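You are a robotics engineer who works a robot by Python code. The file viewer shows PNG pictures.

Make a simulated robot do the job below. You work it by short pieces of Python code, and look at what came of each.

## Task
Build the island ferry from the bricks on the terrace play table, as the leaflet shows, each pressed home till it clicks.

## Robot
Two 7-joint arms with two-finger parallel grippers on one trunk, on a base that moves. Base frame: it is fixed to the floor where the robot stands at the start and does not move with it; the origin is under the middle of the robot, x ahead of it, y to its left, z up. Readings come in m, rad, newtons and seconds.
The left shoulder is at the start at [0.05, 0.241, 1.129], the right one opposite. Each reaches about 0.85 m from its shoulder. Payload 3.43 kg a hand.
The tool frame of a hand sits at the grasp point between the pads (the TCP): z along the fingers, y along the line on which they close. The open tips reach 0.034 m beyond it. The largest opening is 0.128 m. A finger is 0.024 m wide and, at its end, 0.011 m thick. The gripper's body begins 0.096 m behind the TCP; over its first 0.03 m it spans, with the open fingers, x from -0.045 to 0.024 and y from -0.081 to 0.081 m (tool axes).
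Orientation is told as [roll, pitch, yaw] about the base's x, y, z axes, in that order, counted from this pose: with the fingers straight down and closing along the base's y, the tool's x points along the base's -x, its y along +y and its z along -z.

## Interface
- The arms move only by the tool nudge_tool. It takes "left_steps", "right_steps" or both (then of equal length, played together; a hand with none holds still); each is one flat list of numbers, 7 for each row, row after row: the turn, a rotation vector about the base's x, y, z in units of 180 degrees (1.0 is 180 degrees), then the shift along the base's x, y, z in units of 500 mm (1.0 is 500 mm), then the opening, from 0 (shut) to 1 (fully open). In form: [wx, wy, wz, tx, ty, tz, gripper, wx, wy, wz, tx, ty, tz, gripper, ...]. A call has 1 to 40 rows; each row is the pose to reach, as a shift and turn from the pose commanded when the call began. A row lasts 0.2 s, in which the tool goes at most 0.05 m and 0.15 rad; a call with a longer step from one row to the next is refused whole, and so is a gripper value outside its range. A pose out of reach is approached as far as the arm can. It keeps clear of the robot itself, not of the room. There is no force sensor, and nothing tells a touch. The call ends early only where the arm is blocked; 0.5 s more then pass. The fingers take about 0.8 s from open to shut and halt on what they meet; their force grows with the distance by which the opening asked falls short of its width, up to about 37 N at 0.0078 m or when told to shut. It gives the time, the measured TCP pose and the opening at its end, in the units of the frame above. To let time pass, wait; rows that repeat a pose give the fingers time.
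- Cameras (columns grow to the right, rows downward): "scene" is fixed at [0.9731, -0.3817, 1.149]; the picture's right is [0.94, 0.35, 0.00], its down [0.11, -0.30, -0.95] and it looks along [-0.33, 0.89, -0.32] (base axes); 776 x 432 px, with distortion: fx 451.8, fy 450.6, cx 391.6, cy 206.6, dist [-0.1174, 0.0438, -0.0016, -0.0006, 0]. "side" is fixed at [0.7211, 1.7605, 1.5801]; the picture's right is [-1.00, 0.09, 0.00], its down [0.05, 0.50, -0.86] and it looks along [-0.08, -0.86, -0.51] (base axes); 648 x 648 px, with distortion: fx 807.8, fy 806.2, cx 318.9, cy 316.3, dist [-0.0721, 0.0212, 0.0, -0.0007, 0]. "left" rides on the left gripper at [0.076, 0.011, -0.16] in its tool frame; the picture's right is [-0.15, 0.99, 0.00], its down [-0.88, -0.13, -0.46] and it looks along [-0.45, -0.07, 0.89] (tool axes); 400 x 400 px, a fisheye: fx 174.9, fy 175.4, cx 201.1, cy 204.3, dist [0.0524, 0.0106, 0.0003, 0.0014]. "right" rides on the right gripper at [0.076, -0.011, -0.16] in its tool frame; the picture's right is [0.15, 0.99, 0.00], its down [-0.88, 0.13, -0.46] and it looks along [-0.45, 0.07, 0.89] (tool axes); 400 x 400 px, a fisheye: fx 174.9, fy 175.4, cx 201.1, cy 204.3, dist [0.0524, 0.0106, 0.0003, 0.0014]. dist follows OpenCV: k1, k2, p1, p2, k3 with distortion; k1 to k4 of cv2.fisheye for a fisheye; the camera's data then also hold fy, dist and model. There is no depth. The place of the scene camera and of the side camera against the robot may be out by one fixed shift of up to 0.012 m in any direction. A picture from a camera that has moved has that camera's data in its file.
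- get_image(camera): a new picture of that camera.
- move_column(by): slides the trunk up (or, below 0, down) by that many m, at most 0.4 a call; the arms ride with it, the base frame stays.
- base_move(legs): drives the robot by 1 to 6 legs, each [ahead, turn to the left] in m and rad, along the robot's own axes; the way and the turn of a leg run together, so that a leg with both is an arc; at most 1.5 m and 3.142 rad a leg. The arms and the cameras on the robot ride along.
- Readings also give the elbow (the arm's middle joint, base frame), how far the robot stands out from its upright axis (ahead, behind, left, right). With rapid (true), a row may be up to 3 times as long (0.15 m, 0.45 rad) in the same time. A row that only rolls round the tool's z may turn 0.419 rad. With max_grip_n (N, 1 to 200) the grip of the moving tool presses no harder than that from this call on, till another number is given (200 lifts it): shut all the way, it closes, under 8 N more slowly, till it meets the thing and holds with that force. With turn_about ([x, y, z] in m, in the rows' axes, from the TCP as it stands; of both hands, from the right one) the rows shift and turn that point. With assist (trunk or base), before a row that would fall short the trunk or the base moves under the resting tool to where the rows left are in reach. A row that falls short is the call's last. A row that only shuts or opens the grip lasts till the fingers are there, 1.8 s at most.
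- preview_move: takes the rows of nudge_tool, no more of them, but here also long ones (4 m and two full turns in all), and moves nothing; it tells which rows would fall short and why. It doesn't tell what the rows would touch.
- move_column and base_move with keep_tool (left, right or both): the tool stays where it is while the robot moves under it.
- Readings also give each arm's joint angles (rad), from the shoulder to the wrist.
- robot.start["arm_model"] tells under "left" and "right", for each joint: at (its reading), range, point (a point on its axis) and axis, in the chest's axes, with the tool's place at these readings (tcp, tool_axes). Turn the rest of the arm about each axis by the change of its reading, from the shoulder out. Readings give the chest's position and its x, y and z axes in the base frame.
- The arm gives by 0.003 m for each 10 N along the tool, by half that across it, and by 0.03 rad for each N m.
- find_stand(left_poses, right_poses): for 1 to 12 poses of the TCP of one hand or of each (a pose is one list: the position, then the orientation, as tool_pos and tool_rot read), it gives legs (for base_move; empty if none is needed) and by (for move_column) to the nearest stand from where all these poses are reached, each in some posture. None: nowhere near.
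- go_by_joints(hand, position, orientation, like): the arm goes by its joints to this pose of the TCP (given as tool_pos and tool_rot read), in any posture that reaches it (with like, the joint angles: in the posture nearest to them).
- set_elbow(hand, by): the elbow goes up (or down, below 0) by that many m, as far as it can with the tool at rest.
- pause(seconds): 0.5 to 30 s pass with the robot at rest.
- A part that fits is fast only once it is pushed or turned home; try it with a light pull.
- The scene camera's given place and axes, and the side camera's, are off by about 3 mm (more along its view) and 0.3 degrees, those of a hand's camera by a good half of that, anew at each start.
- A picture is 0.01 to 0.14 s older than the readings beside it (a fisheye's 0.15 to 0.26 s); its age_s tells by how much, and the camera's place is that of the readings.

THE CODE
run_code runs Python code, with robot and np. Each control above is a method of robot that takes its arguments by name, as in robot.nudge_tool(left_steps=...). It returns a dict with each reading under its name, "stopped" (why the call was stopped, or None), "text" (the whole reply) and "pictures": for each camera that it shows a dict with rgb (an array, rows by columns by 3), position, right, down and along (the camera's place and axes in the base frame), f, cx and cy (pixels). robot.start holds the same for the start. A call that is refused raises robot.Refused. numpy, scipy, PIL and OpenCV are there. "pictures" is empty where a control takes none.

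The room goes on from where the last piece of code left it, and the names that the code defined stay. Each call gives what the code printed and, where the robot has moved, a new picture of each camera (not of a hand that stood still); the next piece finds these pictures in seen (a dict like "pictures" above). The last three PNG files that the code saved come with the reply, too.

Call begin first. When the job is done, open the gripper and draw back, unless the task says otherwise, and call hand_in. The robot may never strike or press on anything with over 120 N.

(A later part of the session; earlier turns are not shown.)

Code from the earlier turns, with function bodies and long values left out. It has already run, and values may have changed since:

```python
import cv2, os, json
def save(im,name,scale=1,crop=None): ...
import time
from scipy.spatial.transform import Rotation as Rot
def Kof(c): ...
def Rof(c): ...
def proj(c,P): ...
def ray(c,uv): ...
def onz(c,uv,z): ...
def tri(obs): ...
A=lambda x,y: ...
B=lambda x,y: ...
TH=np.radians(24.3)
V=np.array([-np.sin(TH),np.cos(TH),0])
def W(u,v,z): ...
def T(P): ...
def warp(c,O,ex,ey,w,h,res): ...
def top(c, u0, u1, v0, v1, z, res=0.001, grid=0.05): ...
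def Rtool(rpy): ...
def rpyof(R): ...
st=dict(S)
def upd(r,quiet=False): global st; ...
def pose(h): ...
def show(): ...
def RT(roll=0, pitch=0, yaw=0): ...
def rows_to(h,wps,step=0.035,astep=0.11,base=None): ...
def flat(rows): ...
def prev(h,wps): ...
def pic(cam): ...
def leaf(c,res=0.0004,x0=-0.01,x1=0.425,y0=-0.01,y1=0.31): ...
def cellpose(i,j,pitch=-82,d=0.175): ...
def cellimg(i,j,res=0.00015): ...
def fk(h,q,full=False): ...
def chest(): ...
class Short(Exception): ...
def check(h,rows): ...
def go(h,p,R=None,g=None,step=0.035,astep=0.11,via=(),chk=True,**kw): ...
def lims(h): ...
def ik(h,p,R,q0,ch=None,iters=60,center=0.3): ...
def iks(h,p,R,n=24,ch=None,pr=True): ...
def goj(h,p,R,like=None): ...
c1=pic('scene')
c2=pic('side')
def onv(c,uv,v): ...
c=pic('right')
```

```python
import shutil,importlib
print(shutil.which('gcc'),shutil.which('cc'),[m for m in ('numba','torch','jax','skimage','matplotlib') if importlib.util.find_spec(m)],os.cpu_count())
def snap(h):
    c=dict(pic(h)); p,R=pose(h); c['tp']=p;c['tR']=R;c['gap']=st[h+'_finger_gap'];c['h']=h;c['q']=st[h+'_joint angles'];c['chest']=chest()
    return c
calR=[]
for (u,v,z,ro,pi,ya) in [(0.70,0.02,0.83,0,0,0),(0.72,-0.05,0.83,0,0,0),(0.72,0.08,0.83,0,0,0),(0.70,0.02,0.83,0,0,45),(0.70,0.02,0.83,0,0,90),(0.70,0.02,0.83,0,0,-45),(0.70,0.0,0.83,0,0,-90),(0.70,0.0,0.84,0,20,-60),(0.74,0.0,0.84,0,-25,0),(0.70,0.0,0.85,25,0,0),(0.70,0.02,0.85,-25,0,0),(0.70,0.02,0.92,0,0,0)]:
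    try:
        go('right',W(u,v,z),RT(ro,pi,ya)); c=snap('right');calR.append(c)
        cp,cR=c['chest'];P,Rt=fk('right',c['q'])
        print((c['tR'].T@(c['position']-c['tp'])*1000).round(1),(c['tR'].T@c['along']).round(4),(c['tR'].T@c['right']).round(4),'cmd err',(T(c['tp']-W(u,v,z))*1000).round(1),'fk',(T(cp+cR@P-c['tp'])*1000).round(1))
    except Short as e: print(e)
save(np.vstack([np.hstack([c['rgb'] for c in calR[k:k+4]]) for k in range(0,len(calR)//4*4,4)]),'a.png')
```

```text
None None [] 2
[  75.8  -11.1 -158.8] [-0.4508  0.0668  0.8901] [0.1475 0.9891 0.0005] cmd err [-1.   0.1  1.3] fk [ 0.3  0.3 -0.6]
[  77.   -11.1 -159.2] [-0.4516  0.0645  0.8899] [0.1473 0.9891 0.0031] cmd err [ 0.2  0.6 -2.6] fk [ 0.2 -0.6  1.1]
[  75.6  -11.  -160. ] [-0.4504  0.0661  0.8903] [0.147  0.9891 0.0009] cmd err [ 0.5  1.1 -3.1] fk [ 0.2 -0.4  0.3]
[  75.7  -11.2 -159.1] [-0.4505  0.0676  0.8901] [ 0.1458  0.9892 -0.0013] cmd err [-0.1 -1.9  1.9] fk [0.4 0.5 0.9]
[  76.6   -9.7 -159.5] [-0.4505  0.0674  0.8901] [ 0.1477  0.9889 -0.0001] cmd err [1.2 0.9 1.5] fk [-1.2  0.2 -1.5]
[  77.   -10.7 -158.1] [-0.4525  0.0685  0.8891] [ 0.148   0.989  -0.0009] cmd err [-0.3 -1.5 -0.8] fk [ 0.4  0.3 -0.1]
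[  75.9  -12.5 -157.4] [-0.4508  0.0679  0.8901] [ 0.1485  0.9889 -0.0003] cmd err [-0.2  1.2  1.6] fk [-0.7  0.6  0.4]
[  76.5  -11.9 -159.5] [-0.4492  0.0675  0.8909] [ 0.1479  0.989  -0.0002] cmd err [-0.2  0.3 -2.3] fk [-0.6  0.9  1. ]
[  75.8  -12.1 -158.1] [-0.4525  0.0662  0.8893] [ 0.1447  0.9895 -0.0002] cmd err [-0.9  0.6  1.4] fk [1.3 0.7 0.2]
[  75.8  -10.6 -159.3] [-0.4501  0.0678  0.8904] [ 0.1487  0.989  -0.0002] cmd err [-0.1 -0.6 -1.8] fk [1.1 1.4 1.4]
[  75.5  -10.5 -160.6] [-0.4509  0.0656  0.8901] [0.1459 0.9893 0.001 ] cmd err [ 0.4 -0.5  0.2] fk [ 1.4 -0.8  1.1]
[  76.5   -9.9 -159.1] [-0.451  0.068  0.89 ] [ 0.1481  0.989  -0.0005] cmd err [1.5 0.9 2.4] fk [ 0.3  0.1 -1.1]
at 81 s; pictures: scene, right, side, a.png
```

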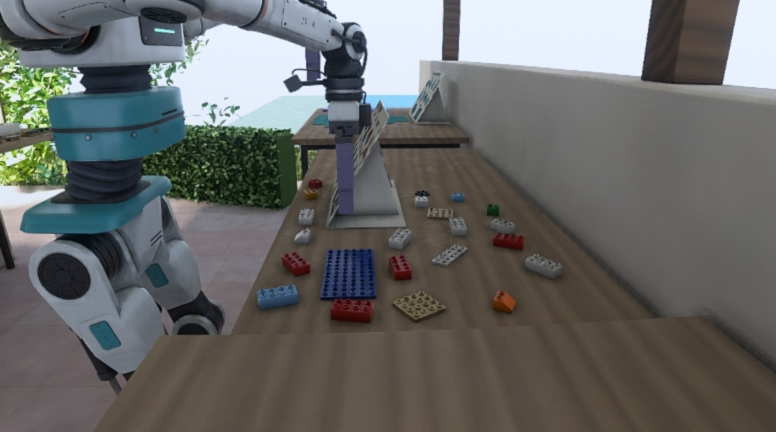

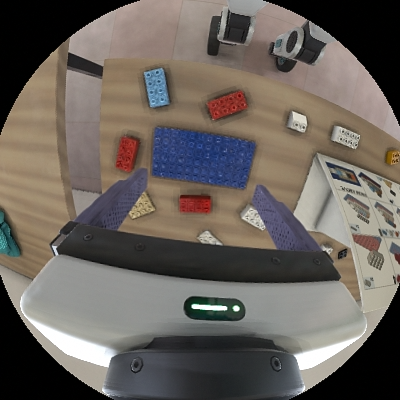

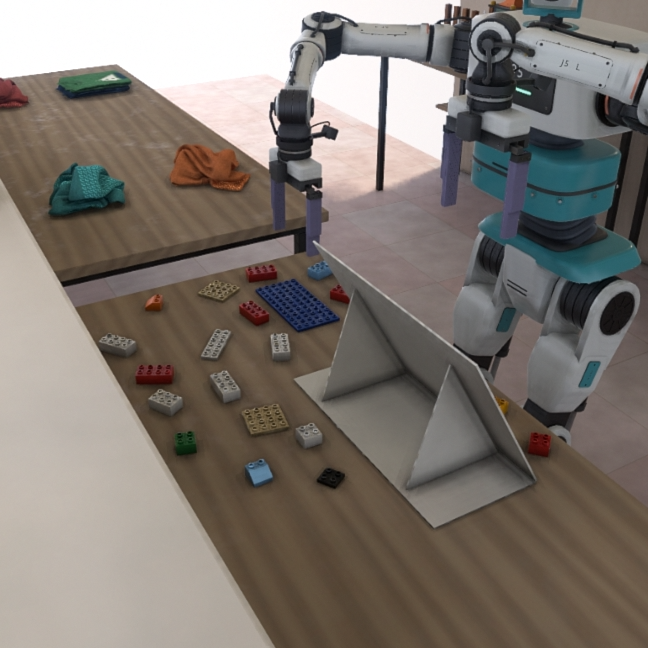

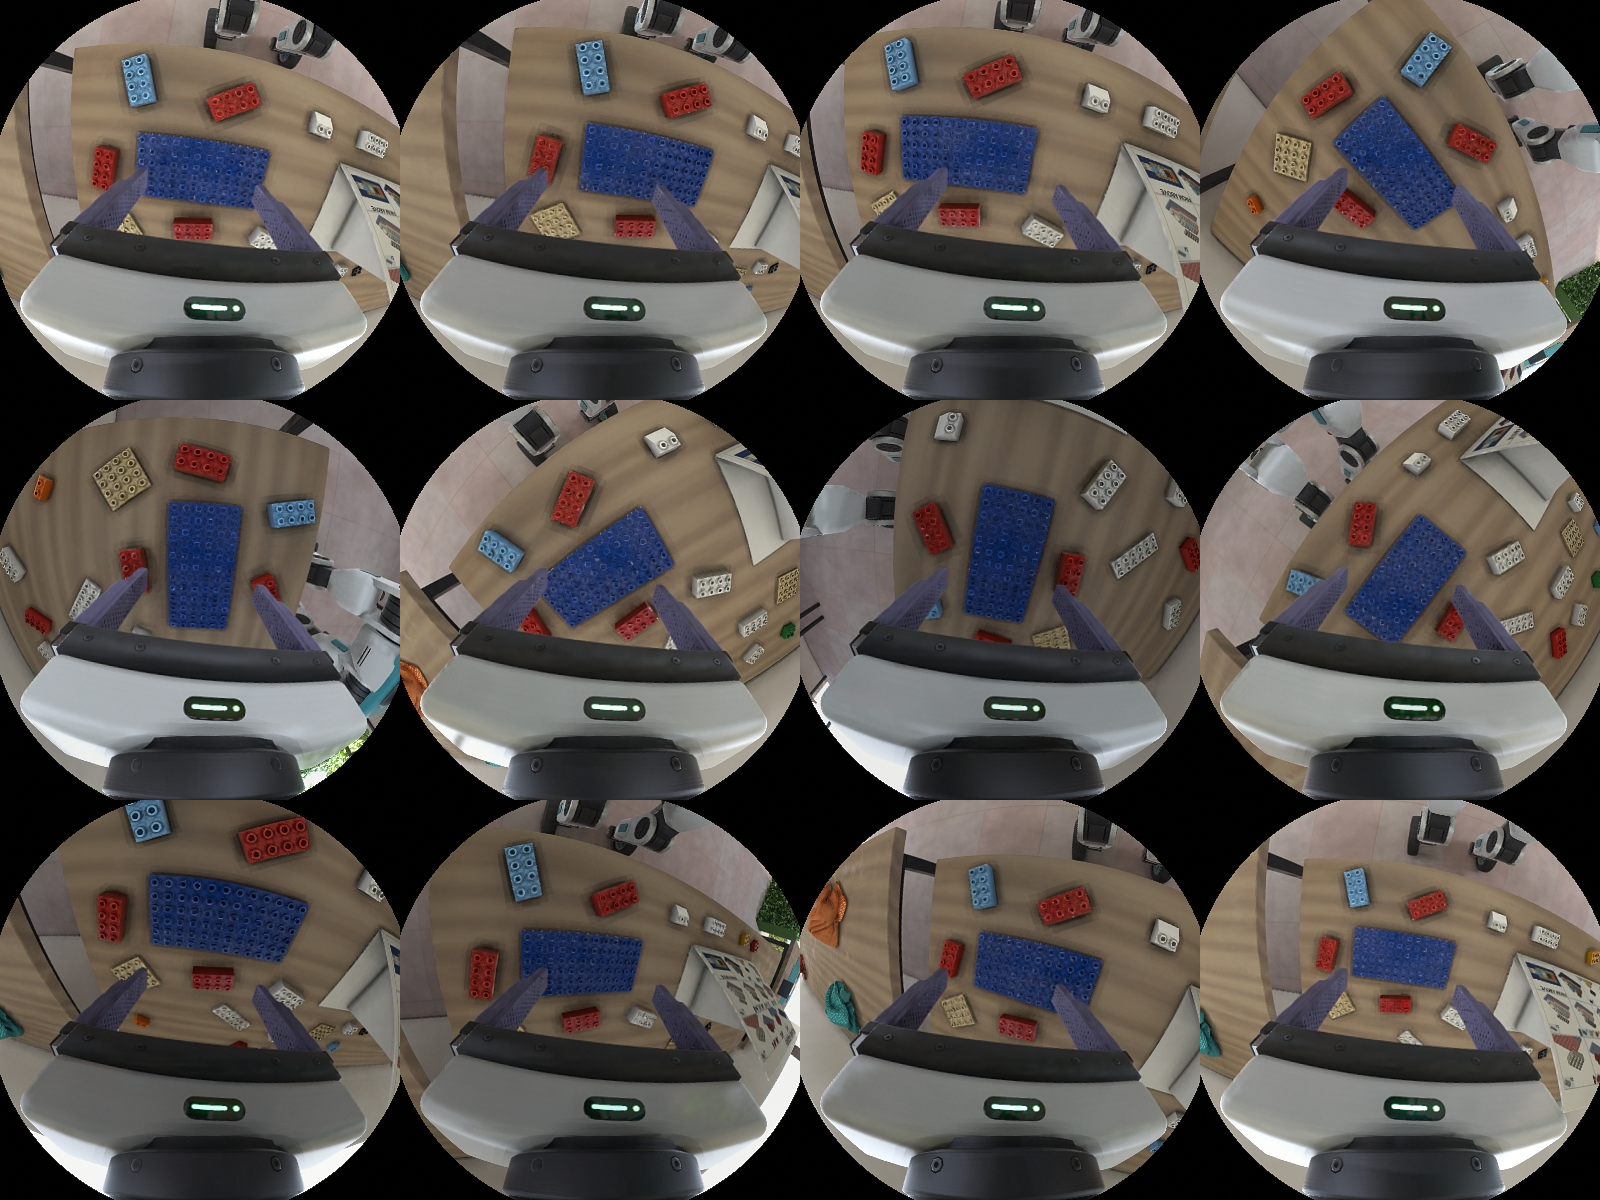

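```python
lib=r'''
G=dict(p=0.016,H=0.0192,PH=0.0064,sh=0.0045,ro=0.0047,ri=0.003,gap=0.0002,lip=0.0035,hd=0.0045)
SS=3
_rc={}
def camrays(c):
    key=(c['f'],c['cx'],c['rgb'].shape)
    if key not in _rc:
        h,w=c['rgb'].shape[:2]
        xs,ys=np.meshgrid((np.arange(w*SS)+.5)/SS-.5,(np.arange(h*SS)+.5)/SS-.5)
        xs=xs+((np.arange(h*SS)%SS-1)/SS/SS)[:,None]; ys=ys-((np.arange(w*SS)%SS-1)/SS/SS)[None,:]
        c0=dict(c);c0.update(right=np.array([1.,0,0]),down=np.array([0,1.,0]),along=np.array([0,0,1.]))
        uv=np.c_[xs.ravel(),ys.ravel()]
        if c['model']=='fisheye':
            d=uv-[c['cx'],c['cy']];n=np.hypot(*d.T);uv=np.array([c['cx'],c['cy']])+d*np.minimum(1,215/(n+1e-9))[:,None]
        _rc[key]=ray(c0,uv).reshape(h*SS,w*SS,3).astype(np.float32)
    return _rc[key]
def setcam(c,p,R):
    c=dict(c);c.update(position=np.array(p),right=R[:,0].copy(),down=R[:,1].copy(),along=R[:,2].copy());return c
def Rz(a): return Rot.from_euler('z',a,degrees=True).as_matrix()
def part(col,nx,ny,kind='b',p=(0,0,0),R=None,body=None,name=None):
    return dict(col=col,nx=nx,ny=ny,kind=kind,p=np.array(p,float),R=np.eye(3) if R is None else R,body=body,name=name)
def hgt(pt): return {'b':G['H'],'s':G['H'],'p':G['PH'],'B':G.get('BH',G['PH'])}[pt['kind']]
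def half(pt): return pt['nx']*G['p']/2-G['gap']/2,pt['ny']*G['p']/2-G['gap']/2
def corners(pt,stud=True):
    a,b=half(pt);h=hgt(pt)+(G['sh'] if stud else 0)
    L=np.array([[x,y,z] for x in(-a,0,a) for y in(-b,0,b) for z in (0,h)]);return pt['p']+L@pt['R'].T
def slab(o,d,lo,hi):
    tn=None
    for k in range(3):
        inv=1/np.where(np.abs(d[k])<1e-9,np.float32(1e-9),d[k])
        t1=np.float32(lo[k]-o[k])*inv;t2=np.float32(hi[k]-o[k])*inv
        a=np.minimum(t1,t2);b=np.maximum(t1,t2);l=np.where(d[k]>0,2*k,2*k+1)
        if tn is None: tn,tf,lab=a,b,l
        else:
            m=a>tn;lab=np.where(m,l,lab);tn=np.maximum(a,tn);tf=np.minimum(b,tf)
    return tn,tf,lab
NL=10
def cast(pt,o,D):
    o=pt['R'].T@(o-pt['p']);d=D@pt['R'].astype(np.float32);d=[d[...,0],d[...,1],d[...,2]]
    a,b=half(pt);h=hgt(pt);P=G['p']
    tn,tf,lab=slab(o,d,(-a,-b,0),(a,b,h))
    if pt['kind']=='s':
        n=np.array([h-G['lip'],0,a]);n/=np.linalg.norm(n);den=d[0]*n[0]+d[2]*n[2];tp=(n[2]*h-o@n)/np.where(np.abs(den)<1e-9,1e-9,den)
        m=(den<0)&(tp>tn);lab=np.where(m,4,lab);tn=np.where(m,tp,tn);tf=np.where(den>0,np.minimum(tf,tp),tf)
    t=np.where((tn<tf)&(tn>0),tn,np.inf).astype(np.float32)
    f1=np.zeros_like(t);f2=np.zeros_like(t)
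    dz=np.minimum(d[2],-1e-3)
    t1=np.float32(h+G['sh']-o[2])/dz;t0=np.float32(h-o[2])/dz
    o=o.astype(np.float32)
    x1=o[0]+t1*d[0];y1=o[1]+t1*d[1];x0=o[0]+t0*d[0];y0=o[1]+t0*d[1]
    nxs=1 if pt['kind']=='s' else pt['nx']
    def near(x,y):
        ox=np.float32((pt['nx']-1)/2);oy=np.float32((pt['ny']-1)/2)
        return (np.clip(np.round(x/P+ox),0,nxs-1)-ox)*P,(np.clip(np.round(y/P+oy),0,pt['ny']-1)-oy)*P
    sx,sy=near(x0,y0);r0=np.hypot(x0-sx,y0-sy)
    f1=np.where(lab==5,np.exp(-np.maximum(r0-G['ro'],0)/0.0015),(o[2]+tn*d[2])/h-0.5)
    ex=x0-x1;ey=y0-y1;ee=ex*ex+ey*ey+1e-12
    for (sx,sy) in ((sx,sy),near(x1,y1)):
        ax=x1-sx;ay=y1-sy;r2=ax*ax+ay*ay;bb=ax*ex+ay*ey
        disc=bb*bb-ee*(r2-G['ro']**2);s=(-bb-np.sqrt(np.maximum(disc,0)))/ee
        tw=t1+s*(t0-t1);m=(disc>0)&(s>=0)&(s<=1)&(tw<t)&(t1>0)
        t=np.where(m,tw,t);lab=np.where(m,7,lab);f1=np.where(m,(ax+s*ex)/G['ro'],f1);f2=np.where(m,(ay+s*ey)/G['ro'],f2)
    m=(r2<G['ro']**2)&(t1>0);t=np.where(m,t1,t);lab=np.where(m,6,lab);f1=np.where(m,ax/G['ro'],f1);f2=np.where(m,ay/G['ro'],f2)
    m&=r2<G['ri']**2
    s=(-bb+np.sqrt(np.maximum(bb*bb-ee*(r2-G['ri']**2),0)))/ee
    w=m&(s*G['sh']<G['hd']);lab=np.where(w,8,np.where(m,9,lab));f1=np.where(w,(ax+s*ex)/G['ri'],np.where(m,0,f1));f2=np.where(w,(ay+s*ey)/G['ri'],np.where(m,0,f2))
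    return t,lab,f1,f2
MOUNT={}
def mount(h):
    if h not in MOUNT:
        s=1 if h=='right' else -1
        al=np.array([-0.4508,0.067*s,0.8901]);ri=np.array([0.1474*s,0.9891,0.]);al/=np.linalg.norm(al);ri-=al*(ri@al);ri/=np.linalg.norm(ri)
        MOUNT[h]=(np.array([0.0762,-0.0112*s,-0.1594]),np.c_[ri,np.cross(al,ri),al])
    return MOUNT[h]
def handmask(c,dil=2):
    H,Wd=c['rgb'].shape[:2]
    if 'h' not in c: return np.ones((H,Wd),bool)
    p,R=mount(c['h']);D=camrays(c)[SS//2::SS,SS//2::SS]@R.T.astype(np.float32);d=[D[...,0],D[...,1],D[...,2]]
    g=c['gap']/2;m=np.zeros((H,Wd),bool)
    bx=[((-0.05,-0.09,-0.15),(0.024,0.09,-0.094))]
    for s in(1,-1):
        for (th,z1) in((0.012,0.034),(0.016,0.012),(0.021,-0.006)):
            y=sorted([s*g,s*(g+th)]);bx.append(((-0.012,y[0],-0.1),(0.012,y[1],z1)))
    for lo,hi in bx:
        tn,tf,_=slab(p,d,lo,hi);m|=(tn<tf)&(tn>0)
    ys,xs=np.mgrid[:H,:Wd];m|=np.hypot(xs-c['cx'],ys-c['cy'])>203;m|=ys>262
    m=cv2.dilate(m.astype(np.uint8),cv2.getStructuringElement(cv2.MORPH_ELLIPSE,(2*dil+1,2*dil+1)))>0
    return ~m
def bbox(c,pts,pad):
    H,Wd=c['rgb'].shape[:2];uv=np.vstack([proj(c,corners(p)) for p in pts])
    x0,y0=np.floor(uv.min(0)-pad).astype(int);x1,y1=np.ceil(uv.max(0)+pad).astype(int)+1
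    return max(x0,0),max(y0,0),min(x1,Wd),min(y1,H)
def render(c,pts,roi):
    x0,y0,x1,y1=roi;D=camrays(c)[y0*SS:y1*SS,x0*SS:x1*SS]@Rof(c).T.astype(np.float32)
    sh=D.shape[:2];t=np.full(sh,np.inf,np.float32);idb=np.full(sh,-1);lab=np.zeros(sh,int);f1=np.zeros(sh,np.float32);f2=f1.copy()
    for i,pt in enumerate(pts):
        a0,b0,a1,b1=bbox(c,[pt],3);a0=max(a0,x0)-x0;b0=max(b0,y0)-y0;a1=min(a1,x1)-x0;b1=min(b1,y1)-y0
        if a1<=a0 or b1<=b0: continue
        sl=np.s_[b0*SS:b1*SS,a0*SS:a1*SS]
        tt,ll,g1,g2=cast(pt,c['position'],D[sl]);m=tt<t[sl]
        t[sl][m]=tt[m];idb[sl][m]=i;lab[sl][m]=ll[m];f1[sl][m]=g1[m];f2[sl][m]=g2[m]
    return D,t,idb,lab,f1,f2
def linearize(c,pts,focus,sig=0.55,pad=4,pre=0,mask=None):
    """fit colours; give residual, Jacobian wrt world twist [t, w about origin] of the part seen in each pixel"""
    roi=bbox(c,[pts[i] for i in focus],pad+3);x0,y0,x1,y1=roi;h,w=y1-y0,x1-x0
    if h<6 or w<6: return None
    D,t,idb,lab,f1,f2=render(c,pts,roi)
    pix=((np.arange(h*SS)//SS)[:,None]*w+(np.arange(w*SS)//SS)[None,:])
    groups={}
    gi=np.array([groups.setdefault(p.get('grp',(p['col'],p['body'],tuple(p['R'][:,0].round(1)))),len(groups)) for p in pts]+[-1])[idb]
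    fg=idb>=0;col=(gi*NL+lab)[fg];px=pix[fg];u,ci=np.unique(col,return_inverse=True)
    if len(u)==0: return None
    n=len(u);B=[np.bincount(ci*h*w+px,weights=wt,minlength=n*h*w).reshape(n,h,w)/SS**2 for wt in (None,f1[fg],f2[fg])]
    gs=np.unique(u//NL);Bg=np.array([B[0][u//NL==g].sum(0) for g in gs])
    ys,xs=np.mgrid[:h,:w];xs=xs/w-.5;ys=ys/h-.5;bg=1-B[0].sum(0)
    dist=cv2.distanceTransform((~fg).astype(np.uint8),cv2.DIST_L2,3)/SS
    ao=cv2.resize((np.exp(-dist/5)*(~fg)).astype(np.float32),(w,h),interpolation=cv2.INTER_AREA)
    Bs=np.concatenate([Bg,[bg],Bg*xs,Bg*ys,[bg*xs,bg*ys,bg*xs*ys,ao],B[0],B[1],B[2]]).astype(np.float32)
    ridge=np.r_[np.full(len(gs)+1,1e-4),np.full(len(Bs)-len(gs)-1,0.3)]
    k=np.abs(Bs).sum((1,2))>0;Bs=Bs[k];ridge=ridge[k]
    s2=np.hypot(sig,pre);Bs=np.array([cv2.GaussianBlur(b,(0,0),s2) for b in Bs])
    I=c['rgb'].astype(np.float32)
    if pre: I=cv2.GaussianBlur(I,(0,0),pre)
    I=I[y0:y1,x0:x1]
    if '_m' not in c: c['_m']=handmask(c)
    fo=np.isin(idb,focus).reshape(h,SS,w,SS).any((1,3)).astype(np.uint8)
    m=(cv2.dilate(fo,cv2.getStructuringElement(cv2.MORPH_ELLIPSE,(2*pad+1,2*pad+1)))>0)&c['_m'][y0:y1,x0:x1]
    if mask is not None: m&=mask[y0:y1,x0:x1]
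    if m.sum()<60: return None
    A=Bs[:,m].T.astype(np.float64);Y=I[m].astype(np.float64);wt=np.ones(len(Y))
    for it in range(3):
        AW=A*wt[:,None];Ni=np.linalg.inv(AW.T@A+np.diag(ridge));C=Ni@(AW.T@Y);r=Y-A@C;e=np.linalg.norm(r,axis=1);sc_=max(np.median(e)*2.5,14)
        if it<2: wt=1/(1+(e/sc_)**2)
    M=np.tensordot(Bs,C,(0,0)).astype(np.float32)
    gx=cv2.Sobel(M,cv2.CV_32F,1,0,ksize=1)[m]/2;gy=cv2.Sobel(M,cv2.CV_32F,0,1,ksize=1)[m]/2
    key=np.where(fg,np.round(np.where(fg,t,0)*2e4)*64+idb,1.6e7).astype(np.float32).reshape(h,SS,w,SS).min((1,3))
    k3=cv2.erode(key,np.ones((3,3)));k7=cv2.erode(key,np.ones((7,7)));key=np.where(k3<1.6e7,k3,k7)[m]
    ok=key<1.6e7;own=np.where(ok,key%64,-1).astype(int);dep=np.where(ok,key//64/2e4,0.2)
    X=c['position']+D[SS//2::SS,SS//2::SS][m]*dep[:,None]
    uv=proj(c,X);Jp=np.stack([(proj(c,X+1e-4*np.eye(3)[k])-uv)/1e-4 for k in range(3)],-1)
    Jt=-(gx[:,:,None]*Jp[:,None,0,:]+gy[:,:,None]*Jp[:,None,1,:])*ok[:,None,None]
    return dict(r=r,Jt=Jt,X=X,own=own,wt=wt,A=A,AW=AW,Ni=Ni,M=M,I=I,m=m,roi=roi,rms=float(np.sqrt((wt*e*e).sum()/wt.sum())),cost=float(np.log1p((e/25)**2).mean()),n=int(m.sum()))
def normal(L,Jlist):
    J=np.concatenate(Jlist,-1);n,_,k=J.shape
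    Jf=J.reshape(n,-1);Jf=Jf-L['A']@(L['Ni']@(L['AW'].T@Jf));J=Jf.reshape(n*3,k);w=np.repeat(L['wt'],3)/(L['rms']**2*3)
    return (J*w[:,None]).T@J,(J*w[:,None]).T@L['r'].ravel()
def twistJ(L,sel,ctr):
    return np.concatenate([L['Jt'],np.cross((L['X']-ctr)[:,None,:],L['Jt'])],-1)*sel[:,None,None]
def movep(pts,idx,tw,ctr):
    Rd=Rot.from_rotvec(tw[3:]).as_matrix()
    for i in idx: pts[i]['p']=ctr+Rd@(pts[i]['p']-ctr)+tw[:3];pts[i]['R']=Rd@pts[i]['R']
def fitbody(cams,pts,idx,dof=(0,1,5),sched=(2,2,1,1,0,0,0),basis=None,mask=None,focus=None):
    Bm=np.eye(6)[:,list(dof)] if basis is None else basis;out=None
    for pre in sched:
        ctr=np.mean([pts[i]['p'] for i in idx],0);Hs=np.zeros((6,6));g=np.zeros(6);Ls=[]
        for c in cams:
            L=linearize(c,pts,idx if focus is None else focus,pre=pre,pad=4+int(2*pre),mask=mask)
            if L is None: continue
            a,b=normal(L,[twistJ(L,np.isin(L['own'],idx),ctr)]);Hs+=a;g+=b;Ls.append(L)
        if not Ls: return None
        Hr=Bm.T@Hs@Bm;Hr=Hr+np.eye(len(Hr))*1.0;x=np.linalg.solve(Hr,Bm.T@g);tw=Bm@x
        k=max(np.linalg.norm(tw[:3])/0.003,np.linalg.norm(tw[3:])/0.08,1);movep(pts,idx,tw/k,ctr)
        out=dict(L=Ls,sd=np.sqrt(np.diag(np.linalg.inv(Hr))),last=tw,cost=np.mean([L['cost'] for L in Ls]))
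    return out
def wire(c,pts,scale=4,roi=None,pad=12,studs=True,col=(0,255,0)):
    roi=roi or bbox(c,pts,pad);x0,y0,x1,y1=roi
    im=cv2.resize(np.ascontiguousarray(c['rgb'][y0:y1,x0:x1]),None,fx=scale,fy=scale,interpolation=cv2.INTER_CUBIC)
    def pl(P):
        uv=((proj(c,P)-[x0,y0]+.5)*scale-.5)*16;cv2.polylines(im,[uv.astype(np.int32)],False,col,1,cv2.LINE_AA,4)
    for pt in pts:
        a,b=half(pt);h=hgt(pt);Tf=lambda L:pt['p']+np.array(L)@pt['R'].T
        a1=0 if pt['kind']=='s' else a
        cs=np.array([[-a,-b,h],[a1,-b,h],[a1,b,h],[-a,b,h],[-a,-b,h]])
        pl(Tf(np.vstack([np.linspace(cs[k],cs[k+1],8) for k in range(4)])))
        hz=G['lip'] if pt['kind']=='s' else h
        for x,y in((-a,-b),(a,-b),(a,b),(-a,b)): pl(Tf([[x,y,0],[x,y,h if x<0 else hz]]+([[a1,y,h]] if x>0 else [])))
        if studs:
            th=np.linspace(0,2*np.pi,17)
            for i in range(1 if pt['kind']=='s' else pt['nx']):
                for j in range(pt['ny']):
                    pl(Tf(np.c_[(i-(pt['nx']-1)/2)*G['p']+G['ro']*np.cos(th),(j-(pt['ny']-1)/2)*G['p']+G['ro']*np.sin(th),th*0+h+G['sh']]))
    return im
def tile(ims,ncol=None,maxw=1500):
    rows=[[]];w=0
    for im in ims:
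        if rows[-1] and (w+im.shape[1]>maxw or len(rows[-1])==ncol): rows.append([]);w=0
        rows[-1].append(im);w+=im.shape[1]+4
    Wd=max(sum(i.shape[1]+4 for i in r) for r in rows);H=sum(max(i.shape[0] for i in r)+4 for r in rows);o=np.zeros((H,Wd,3),np.uint8);y=0
    for r in rows:
        x=0
        for i in r: o[y:y+i.shape[0],x:x+i.shape[1]]=i;x+=i.shape[1]+4
        y+=max(i.shape[0] for i in r)+4
    return o
def LM(L,s=4):
    f=lambda a:cv2.resize(np.clip(a,0,255).astype(np.uint8),None,fx=s,fy=s,interpolation=cv2.INTER_CUBIC)
    return [f(L['I']),f(np.where(L['m'][...,None],L['M'],L['I']*0.4))]
def desc(pt):
    e=Rot.from_matrix(Rz(-np.degrees(TH))@pt['R']).as_euler('xyz',degrees=True);return '%s uvz %s rpy %s'%(pt['name'],(T(pt['p'])*1000).round(2),e.round(2))
'''
open('lib.py','w').write(lib);exec(lib)
ZT=0.752
def mk(name,col,nx,ny,kind,u,v,yaw): return part(col,nx,ny,kind,W(u,v,ZT),Rz(yaw+np.degrees(TH)),name,name)
P={}
for a in [('base','navy',12,6,'B',0.706,0.019,90),('r1','red',4,2,'b',0.597,0.042,115),('r2','red',4,2,'b',0.797,0.022,85),('r3','red',4,2,'b',0.71,-0.125,-8),('b24','blue',4,2,'b',0.586,-0.075,12),('t1','tan',4,4,'p',0.82,-0.105,28),('w1','white',4,2,'b',0.81,0.158,72),('ws','white',2,2,'s',0.598,0.18,180),('w2','white',4,2,'b',0.59,0.305,90)]:
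    P[a[0]]=mk(*a)
save(tile([wire(calR[k],list(P.values()),3,(0,0,400,260)) for k in (0,4)]),'a.png')
```

```text
at 81 s; pictures: a.png
```

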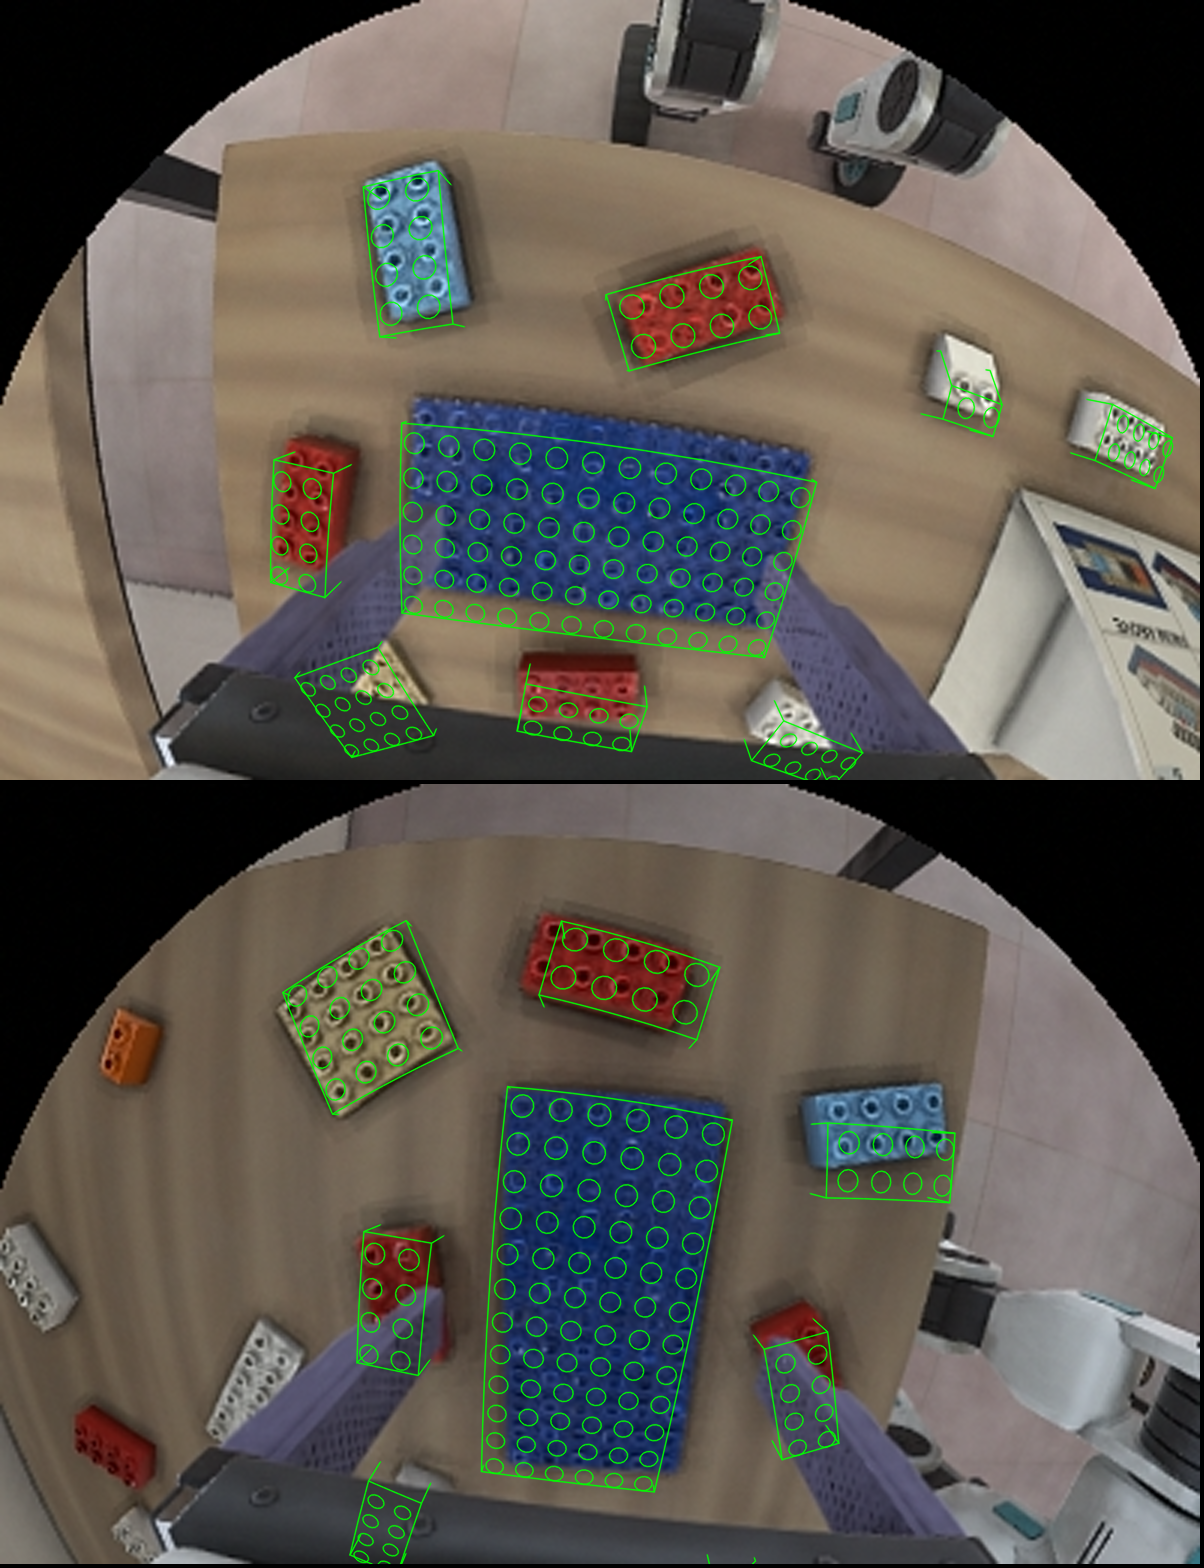

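```python
Cc=lambda x,y:((x+.5)/3-.5,(y+.5)/3-.5)
print(T(tri([(calR[0],Cc(416,398)),(calR[4],Cc(728,1105-784))])[0]),T(tri([(calR[0],Cc(812,454)),(calR[4],Cc(680,1470-784))])[0]))
ZT=0.742
for a in [('base','navy',12,6,'B',0.700,0.021,90),('r1','red',4,2,'b',0.595,0.046,115),('r2','red',4,2,'b',0.790,0.022,95),('r3','red',4,2,'b',0.71,-0.125,-8),('b24','blue',4,2,'b',0.582,-0.079,17),('t1','tan',4,4,'p',0.82,-0.107,28),('w1','white',4,2,'b',0.805,0.158,68),('ws','white',2,2,'s',0.592,0.18,180),('w2','white',4,2,'b',0.583,0.305,90)]:
    P[a[0]]=mk(*a)
for n,pt in P.items():
    t0=time.time();o=fitbody(calR[::2] if n=='base' else calR,[pt],[0],dof=(0,1,2,5),sched=(3,3,2,2,1,1,0,0))
    print(desc(pt),round(o['cost'],3),len(o['L']),round(time.time()-t0,1))
save(tile([wire(calR[k],list(P.values()),3,(0,0,400,260)) for k in (0,4)]),'a.png')
```

```text
[ 0.6509 -0.0878  0.7094] [0.6449 0.1107 0.7467]
base uvz [697.62  19.13 734.28] rpy [ 0.    0.   90.39] 0.337 6 9.2
r1 uvz [590.87  47.58 732.55] rpy [  0.     0.   120.79] 0.441 12 3.0
r2 uvz [795.94  20.06 734.93] rpy [ 0.   0.  97.4] 0.323 12 2.4
r3 uvz [ 705.56 -130.46  733.62] rpy [  0.     0.   -12.03] 0.354 11 2.2
b24 uvz [576.67 -79.66 736.83] rpy [ 0.    0.   16.59] 0.729 12 2.7
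t1 uvz [ 818.77 -110.97  740.9 ] rpy [ 0.    0.   33.31] 0.653 9 2.3
w1 uvz [803.62 161.96 741.07] rpy [ 0.    0.   67.61] 0.536 10 1.9
ws uvz [587.3  188.72 737.83] rpy [  0.     0.   176.67] 0.768 11 1.5
w2 uvz [583.82 310.1  744.11] rpy [ 0.    0.   90.86] 0.698 7 1.1
at 81 s; pictures: a.png
```

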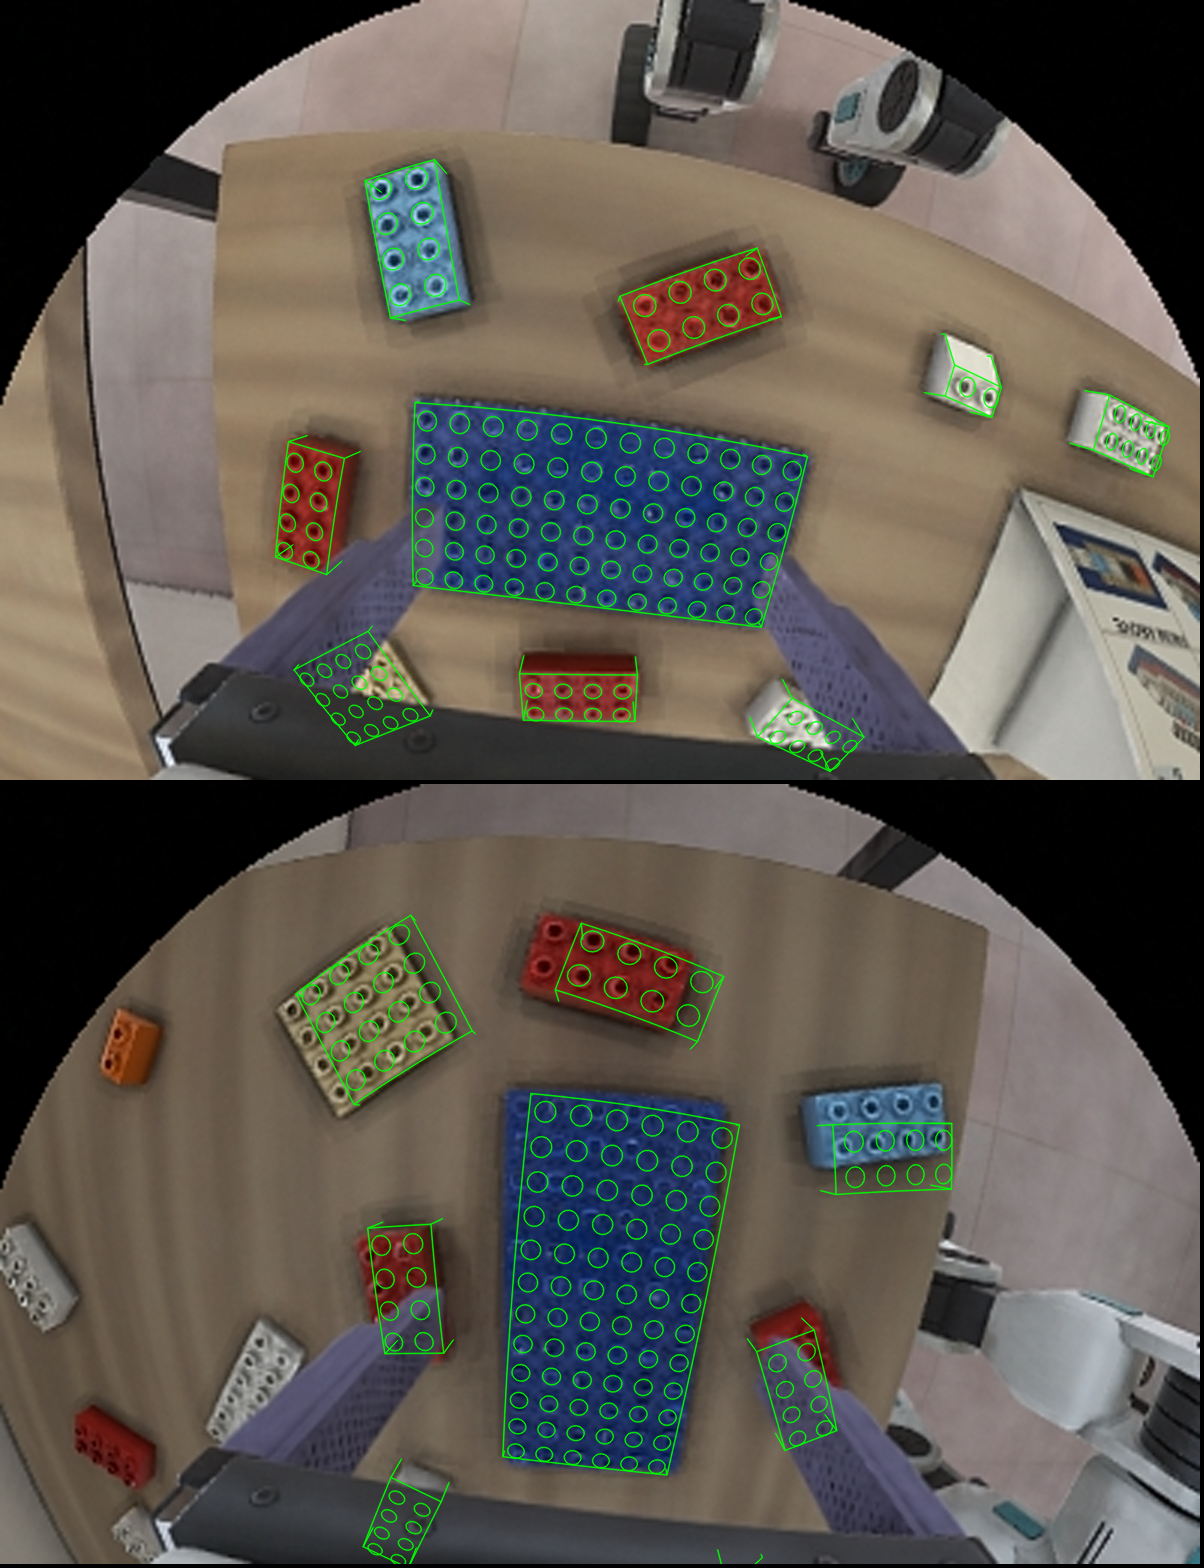

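```python
def wait(s=0.6): return upd(robot.pause(seconds=s))
def snap(h,w=0.7):
    if w: wait(w)
    c=dict(pic(h)); p,R=pose(h); c['tp']=p;c['tR']=R;c['gap']=st[h+'_finger_gap'];c['h']=h;c['q']=st[h+'_joint angles'];c['chest']=chest()
    return c
calR=[]
for (u,v,z,ro,pi,ya) in [(0.70,0.02,0.82,0,0,0),(0.74,-0.05,0.82,0,0,0),(0.74,0.08,0.82,0,0,0),(0.70,0.0,0.82,0,0,45),(0.70,0.02,0.82,0,0,90),(0.70,0.02,0.82,0,0,-45),(0.70,0.0,0.82,0,0,-90),(0.70,0.0,0.84,0,20,-60),(0.74,0.0,0.83,0,-25,0),(0.70,0.0,0.85,25,0,0),(0.70,0.02,0.85,-25,0,0),(0.72,0.02,0.92,0,0,0)]:
    try:
        go('right',W(u,v,z),RT(ro,pi,ya)); p1=pose('right')[0]; c=snap('right');calR.append(c)
        cp,cR=c['chest'];Pf,Rt=fk('right',c['q'])
        print('cmd err',(T(p1-W(u,v,z))*1000).round(1),(T(c['tp']-W(u,v,z))*1000).round(1),'fk',(T(cp+cR@Pf-c['tp'])*1000).round(1),'rot',np.degrees(Rot.from_matrix(c['tR']@RT(ro,pi,ya).T).as_rotvec()).round(2))
    except Short as e: print(e)
for n,pt in P.items():
    t0=time.time();o=fitbody(calR[::2] if n=='base' else calR,[pt],[0],dof=(0,1,2,5),sched=(3,3,2,2,1,1,0,0))
    print(desc(pt),round(o['cost'],3),len(o['L']),round(time.time()-t0,1))
save(tile([wire(calR[k],list(P.values()),3,(0,0,400,260)) for k in (0,4)]),'a.png')
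```

```text
cmd err [-0.5 -1.  -1.6] [-0.8 -0.7 -1.9] fk [0.1 0.2 0. ] rot [-0.27  0.19  0.22]
cmd err [-0.   0.2  1.8] [-0.   0.2  1.9] fk [-0.5 -0.3 -0.7] rot [ 0.15 -0.06 -0.29]
cmd err [-0.4  0.5 -2.7] [-0.2  0.3 -2.5] fk [-0.7 -1.2 -0.4] rot [-0.07  0.16  0.17]
cmd err [-0.5 -2.   1. ] [-0.4 -1.9  1. ] fk [ 0.9  0.9 -1.6] rot [-0.09 -0.09  0.09]
cmd err [ 0.3  1.3 -0.5] [ 0.2  1.2 -0.7] fk [ 1.8 -0.2  1.1] rot [0.05 0.02 0.01]
cmd err [ 0.8 -0.1  1.6] [0.7 0.  1.6] fk [-0.9  0.3 -1.5] rot [-0.05 -0.29 -0.16]
cmd err [-0.  -0.2 -1.7] [-0.  -0.4 -1.5] fk [1.9 2.1 1.4] rot [ 0.15 -0.06  0.04]
cmd err [ 0.4 -0.4  1. ] [ 0.4 -0.4  0.8] fk [ 0.2  1.9 -0.1] rot [ 0.07 -0.27 -0.13]
cmd err [-0.6  0.8 -0.2] [-0.5  0.7  0.3] fk [ 0.3 -0.1 -0.6] rot [-0.22  0.11  0.09]
cmd err [-0.2 -0.7 -0.5] [-0.1 -0.8 -0.6] fk [1.3 0.3 0.2] rot [ 0.01  0.07 -0.35]
cmd err [ 1.8  2.5 -0.6] [ 1.7  2.3 -0.6] fk [-0.1 -1.  -0.8] rot [-0.33  0.35  0.22]
cmd err [-3.3  0.2  0.8] [-3.4  0.3  0.8] fk [ 3.  -1.5 -0.5] rot [ 0.24 -0.39 -0.12]
base uvz [696.73  20.24 735.6 ] rpy [ 0.    0.   89.85] 0.311 6 5.5
r1 uvz [590.44  49.06 736.63] rpy [  0.     0.   120.45] 0.378 12 3.0
r2 uvz [797.06  20.59 732.59] rpy [ 0.    0.   97.07] 0.303 12 1.9
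r3 uvz [ 704.52 -131.36  733.97] rpy [  0.     0.   -12.51] 0.29 11 2.3
b24 uvz [575.4  -80.15 736.08] rpy [ 0.    0.   16.98] 0.612 12 2.7
t1 uvz [ 815.03 -114.13  738.25] rpy [ 0.    0.   30.85] 0.508 9 2.5
w1 uvz [809.28 164.22 738.34] rpy [ 0.    0.   67.41] 0.536 10 2.0
ws uvz [587.66 188.32 742.32] rpy [  0.    0.  176.8] 0.547 11 2.2
w2 uvz [581.87 318.9  738.74] rpy [ 0.    0.   90.51] 0.561 5 1.2
at 113 s; pictures: scene, right, side, a.png
```

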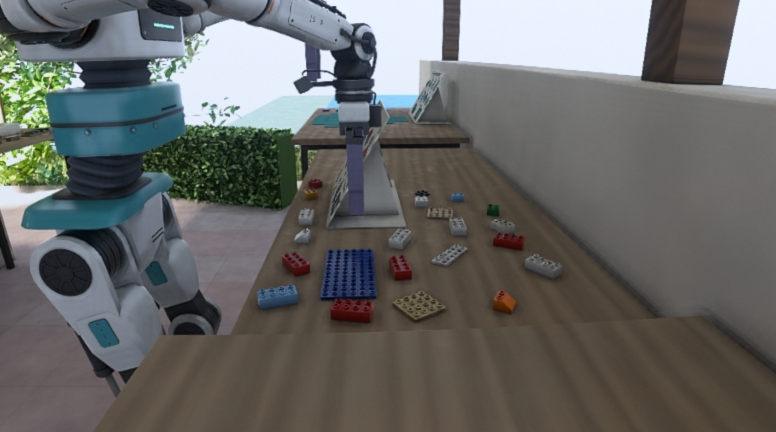

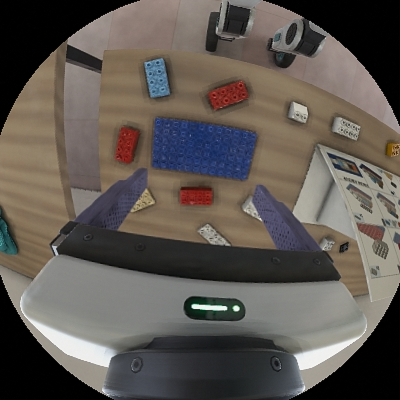

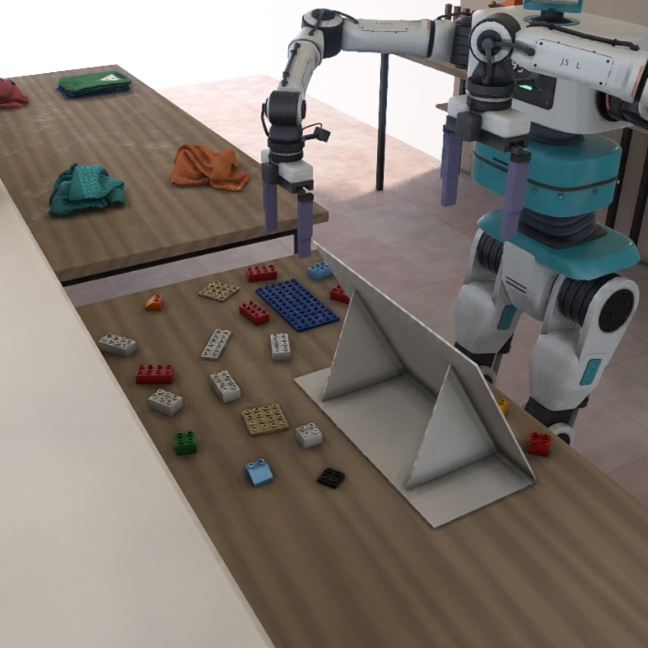

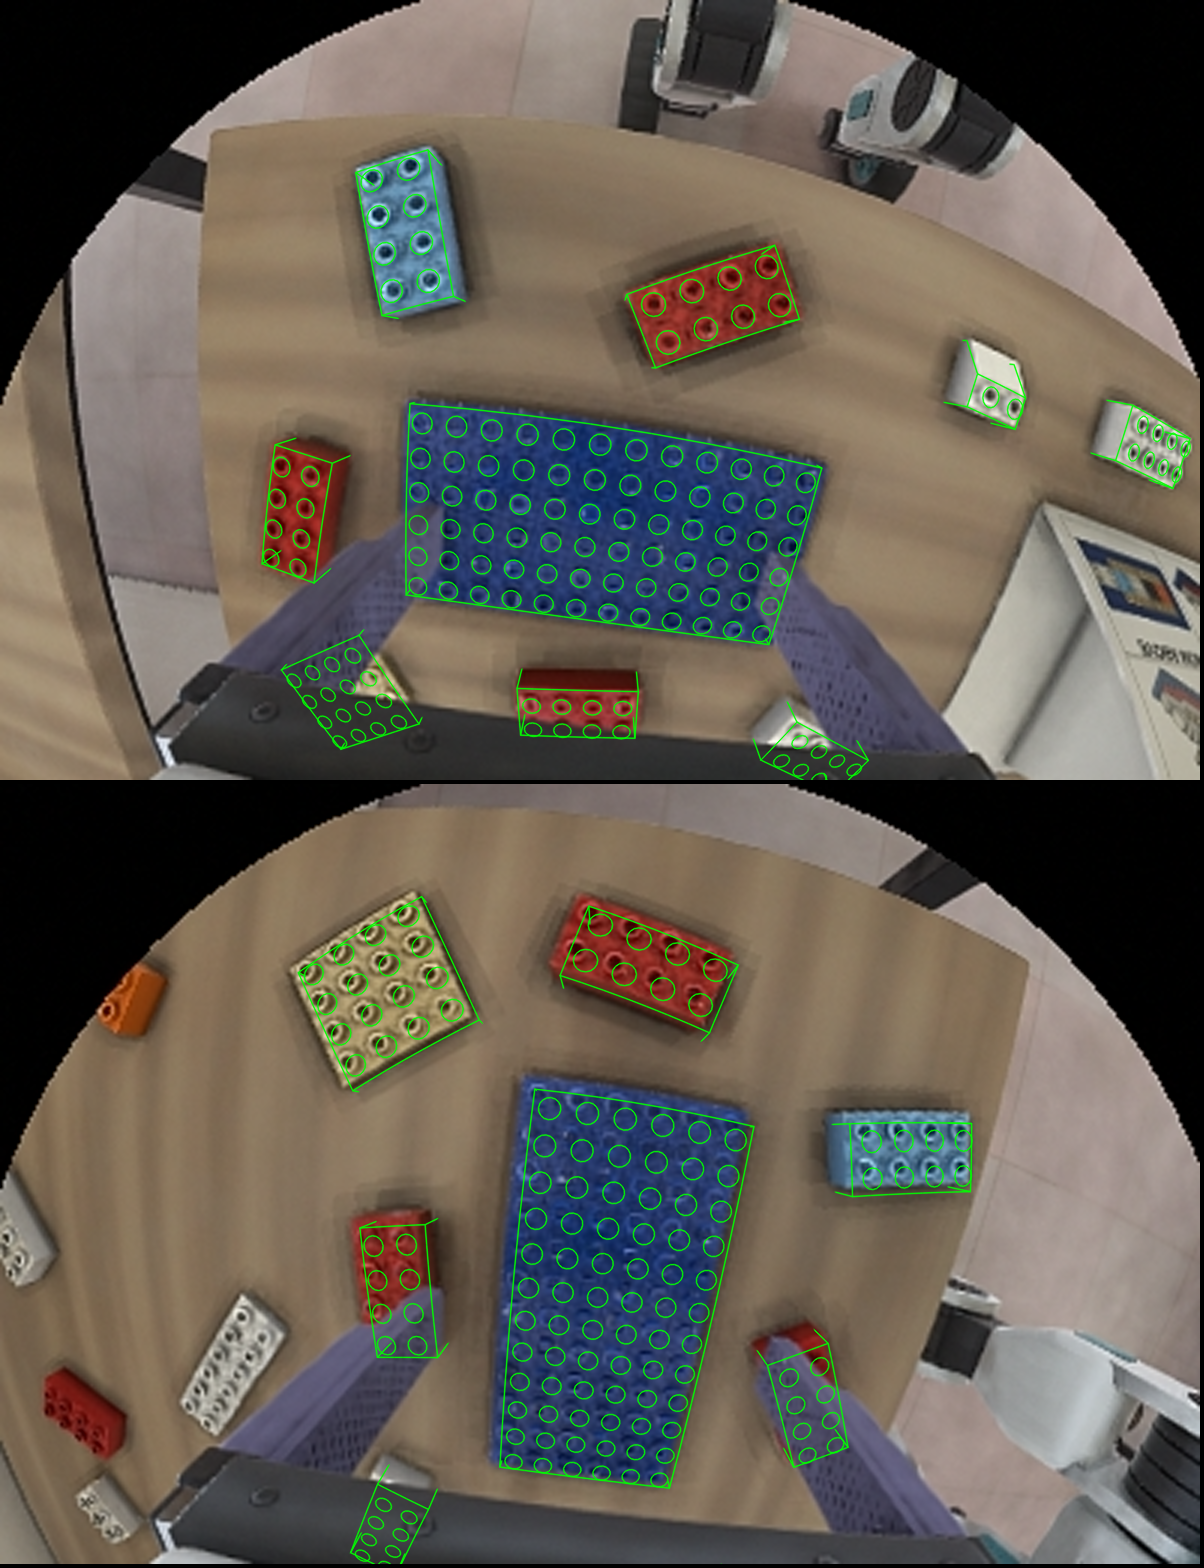

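```python
lib2=r'''
def movecam(c,tw,ctr):
    # move the camera so that the scene appears moved by tw about ctr
    Rd=Rot.from_rotvec(tw[3:]).as_matrix()
    n=setcam(c,ctr+Rd.T@(c['position']-ctr-tw[:3]),Rd.T@Rof(c));c.update(n)
def bundle(cams,bodies,free,pre,camfree=True,prior=(0.005,0.02)):
    # bodies: list of part lists; free: list of dof tuples
    nc=len(cams);off=np.cumsum([6*nc]+[len(f) for f in free]);N=off[-1];Hs=np.zeros((N,N));g=np.zeros(N);cost=[]
    allp=[p for b in bodies for p in b];C0=np.mean([p['p'] for p in allp],0)
    for k,c in enumerate(cams):
        for bi,b in enumerate(bodies):
            uv=proj(c,np.mean([p['p'] for p in b],0))[0]
            if not(0<uv[0]<c['rgb'].shape[1] and 0<uv[1]<c['rgb'].shape[0]): continue
            L=linearize(c,b,list(range(len(b))),pre=pre,pad=4+int(2*pre))
            if L is None or L['n']<250: continue
            sel=L['own']>=0;ctr=np.mean([p['p'] for p in b],0)
            a,bb=normal(L,[twistJ(L,sel,C0),twistJ(L,sel,ctr)[...,list(free[bi])]])
            ix=np.r_[6*k+np.arange(6),off[bi]+np.arange(len(free[bi]))].astype(int);Hs[np.ix_(ix,ix)]+=a;g[ix]+=bb;cost.append(L['cost'])
    d=np.r_[np.tile([1/prior[0]**2]*3+[1/prior[1]**2]*3,nc)*(1 if camfree else 1e8),np.concatenate([[1/0.005**2 if j<3 else 1/0.1**2 for j in f] for f in free]+[[]])]
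    x=np.linalg.solve(Hs+np.diag(d),g)
    for k,c in enumerate(cams): movecam(c,x[6*k:6*k+6],C0)
    for bi,b in enumerate(bodies):
        tw=np.zeros(6);tw[list(free[bi])]=x[off[bi]:off[bi+1]];movep(b,range(len(b)),tw,np.mean([p['p'] for p in b],0))
    return np.mean(cost),np.abs(x[:6*nc].reshape(-1,6)[:,:3]).max()
'''
exec(lib2)
for c in calR: c['p0']=c['position'].copy();c['R0']=Rof(c)
for pt in P.values(): pt['p'][2]=0.737
bodies=[[p] for p in P.values()]
for pre in (3,3,2,2,1): print(bundle(calR,bodies,[()]*len(bodies),pre))
for pre in (1,1,0,0,0,0): print(bundle(calR,bodies,[()]+[(0,1,5)]*(len(bodies)-1),pre))
save(tile([wire(calR[k],list(P.values()),3,(0,0,400,260)) for k in (8,4)]),'a.png')
save(tile(sum([LM(linearize(calR[k],[P[n]],[0]),5) for k,n in ((0,'b24'),(0,'r2'),(4,'t1'),(2,'ws'),(8,'base'))],[])),'b.png')
```

```text
(np.float64(0.09088085936118746), np.float64(0.0028400991977928147))
(np.float64(0.07783717910093843), np.float64(0.0015178886209193437))
(np.float64(0.10083729675869825), np.float64(0.0009131141173972292))
(np.float64(0.09887699976297319), np.float64(0.0004717950377480088))
(np.float64(0.17185615342658467), np.float64(0.00035512629140121884))
(np.float64(0.16966596573628023), np.float64(0.003872723351880339))
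(np.float64(0.1527603841402692), np.float64(0.0008651261389177294))
(np.float64(0.32188763083391814), np.float64(0.0005546576297306482))
(np.float64(0.31046252950505454), np.float64(9.368440716148192e-05))
(np.float64(0.3091524315713398), np.float64(3.724836532310341e-05))
(np.float64(0.3085278229654558), np.float64(3.74171171180634e-05))
at 113 s; pictures: a.png, b.png
```

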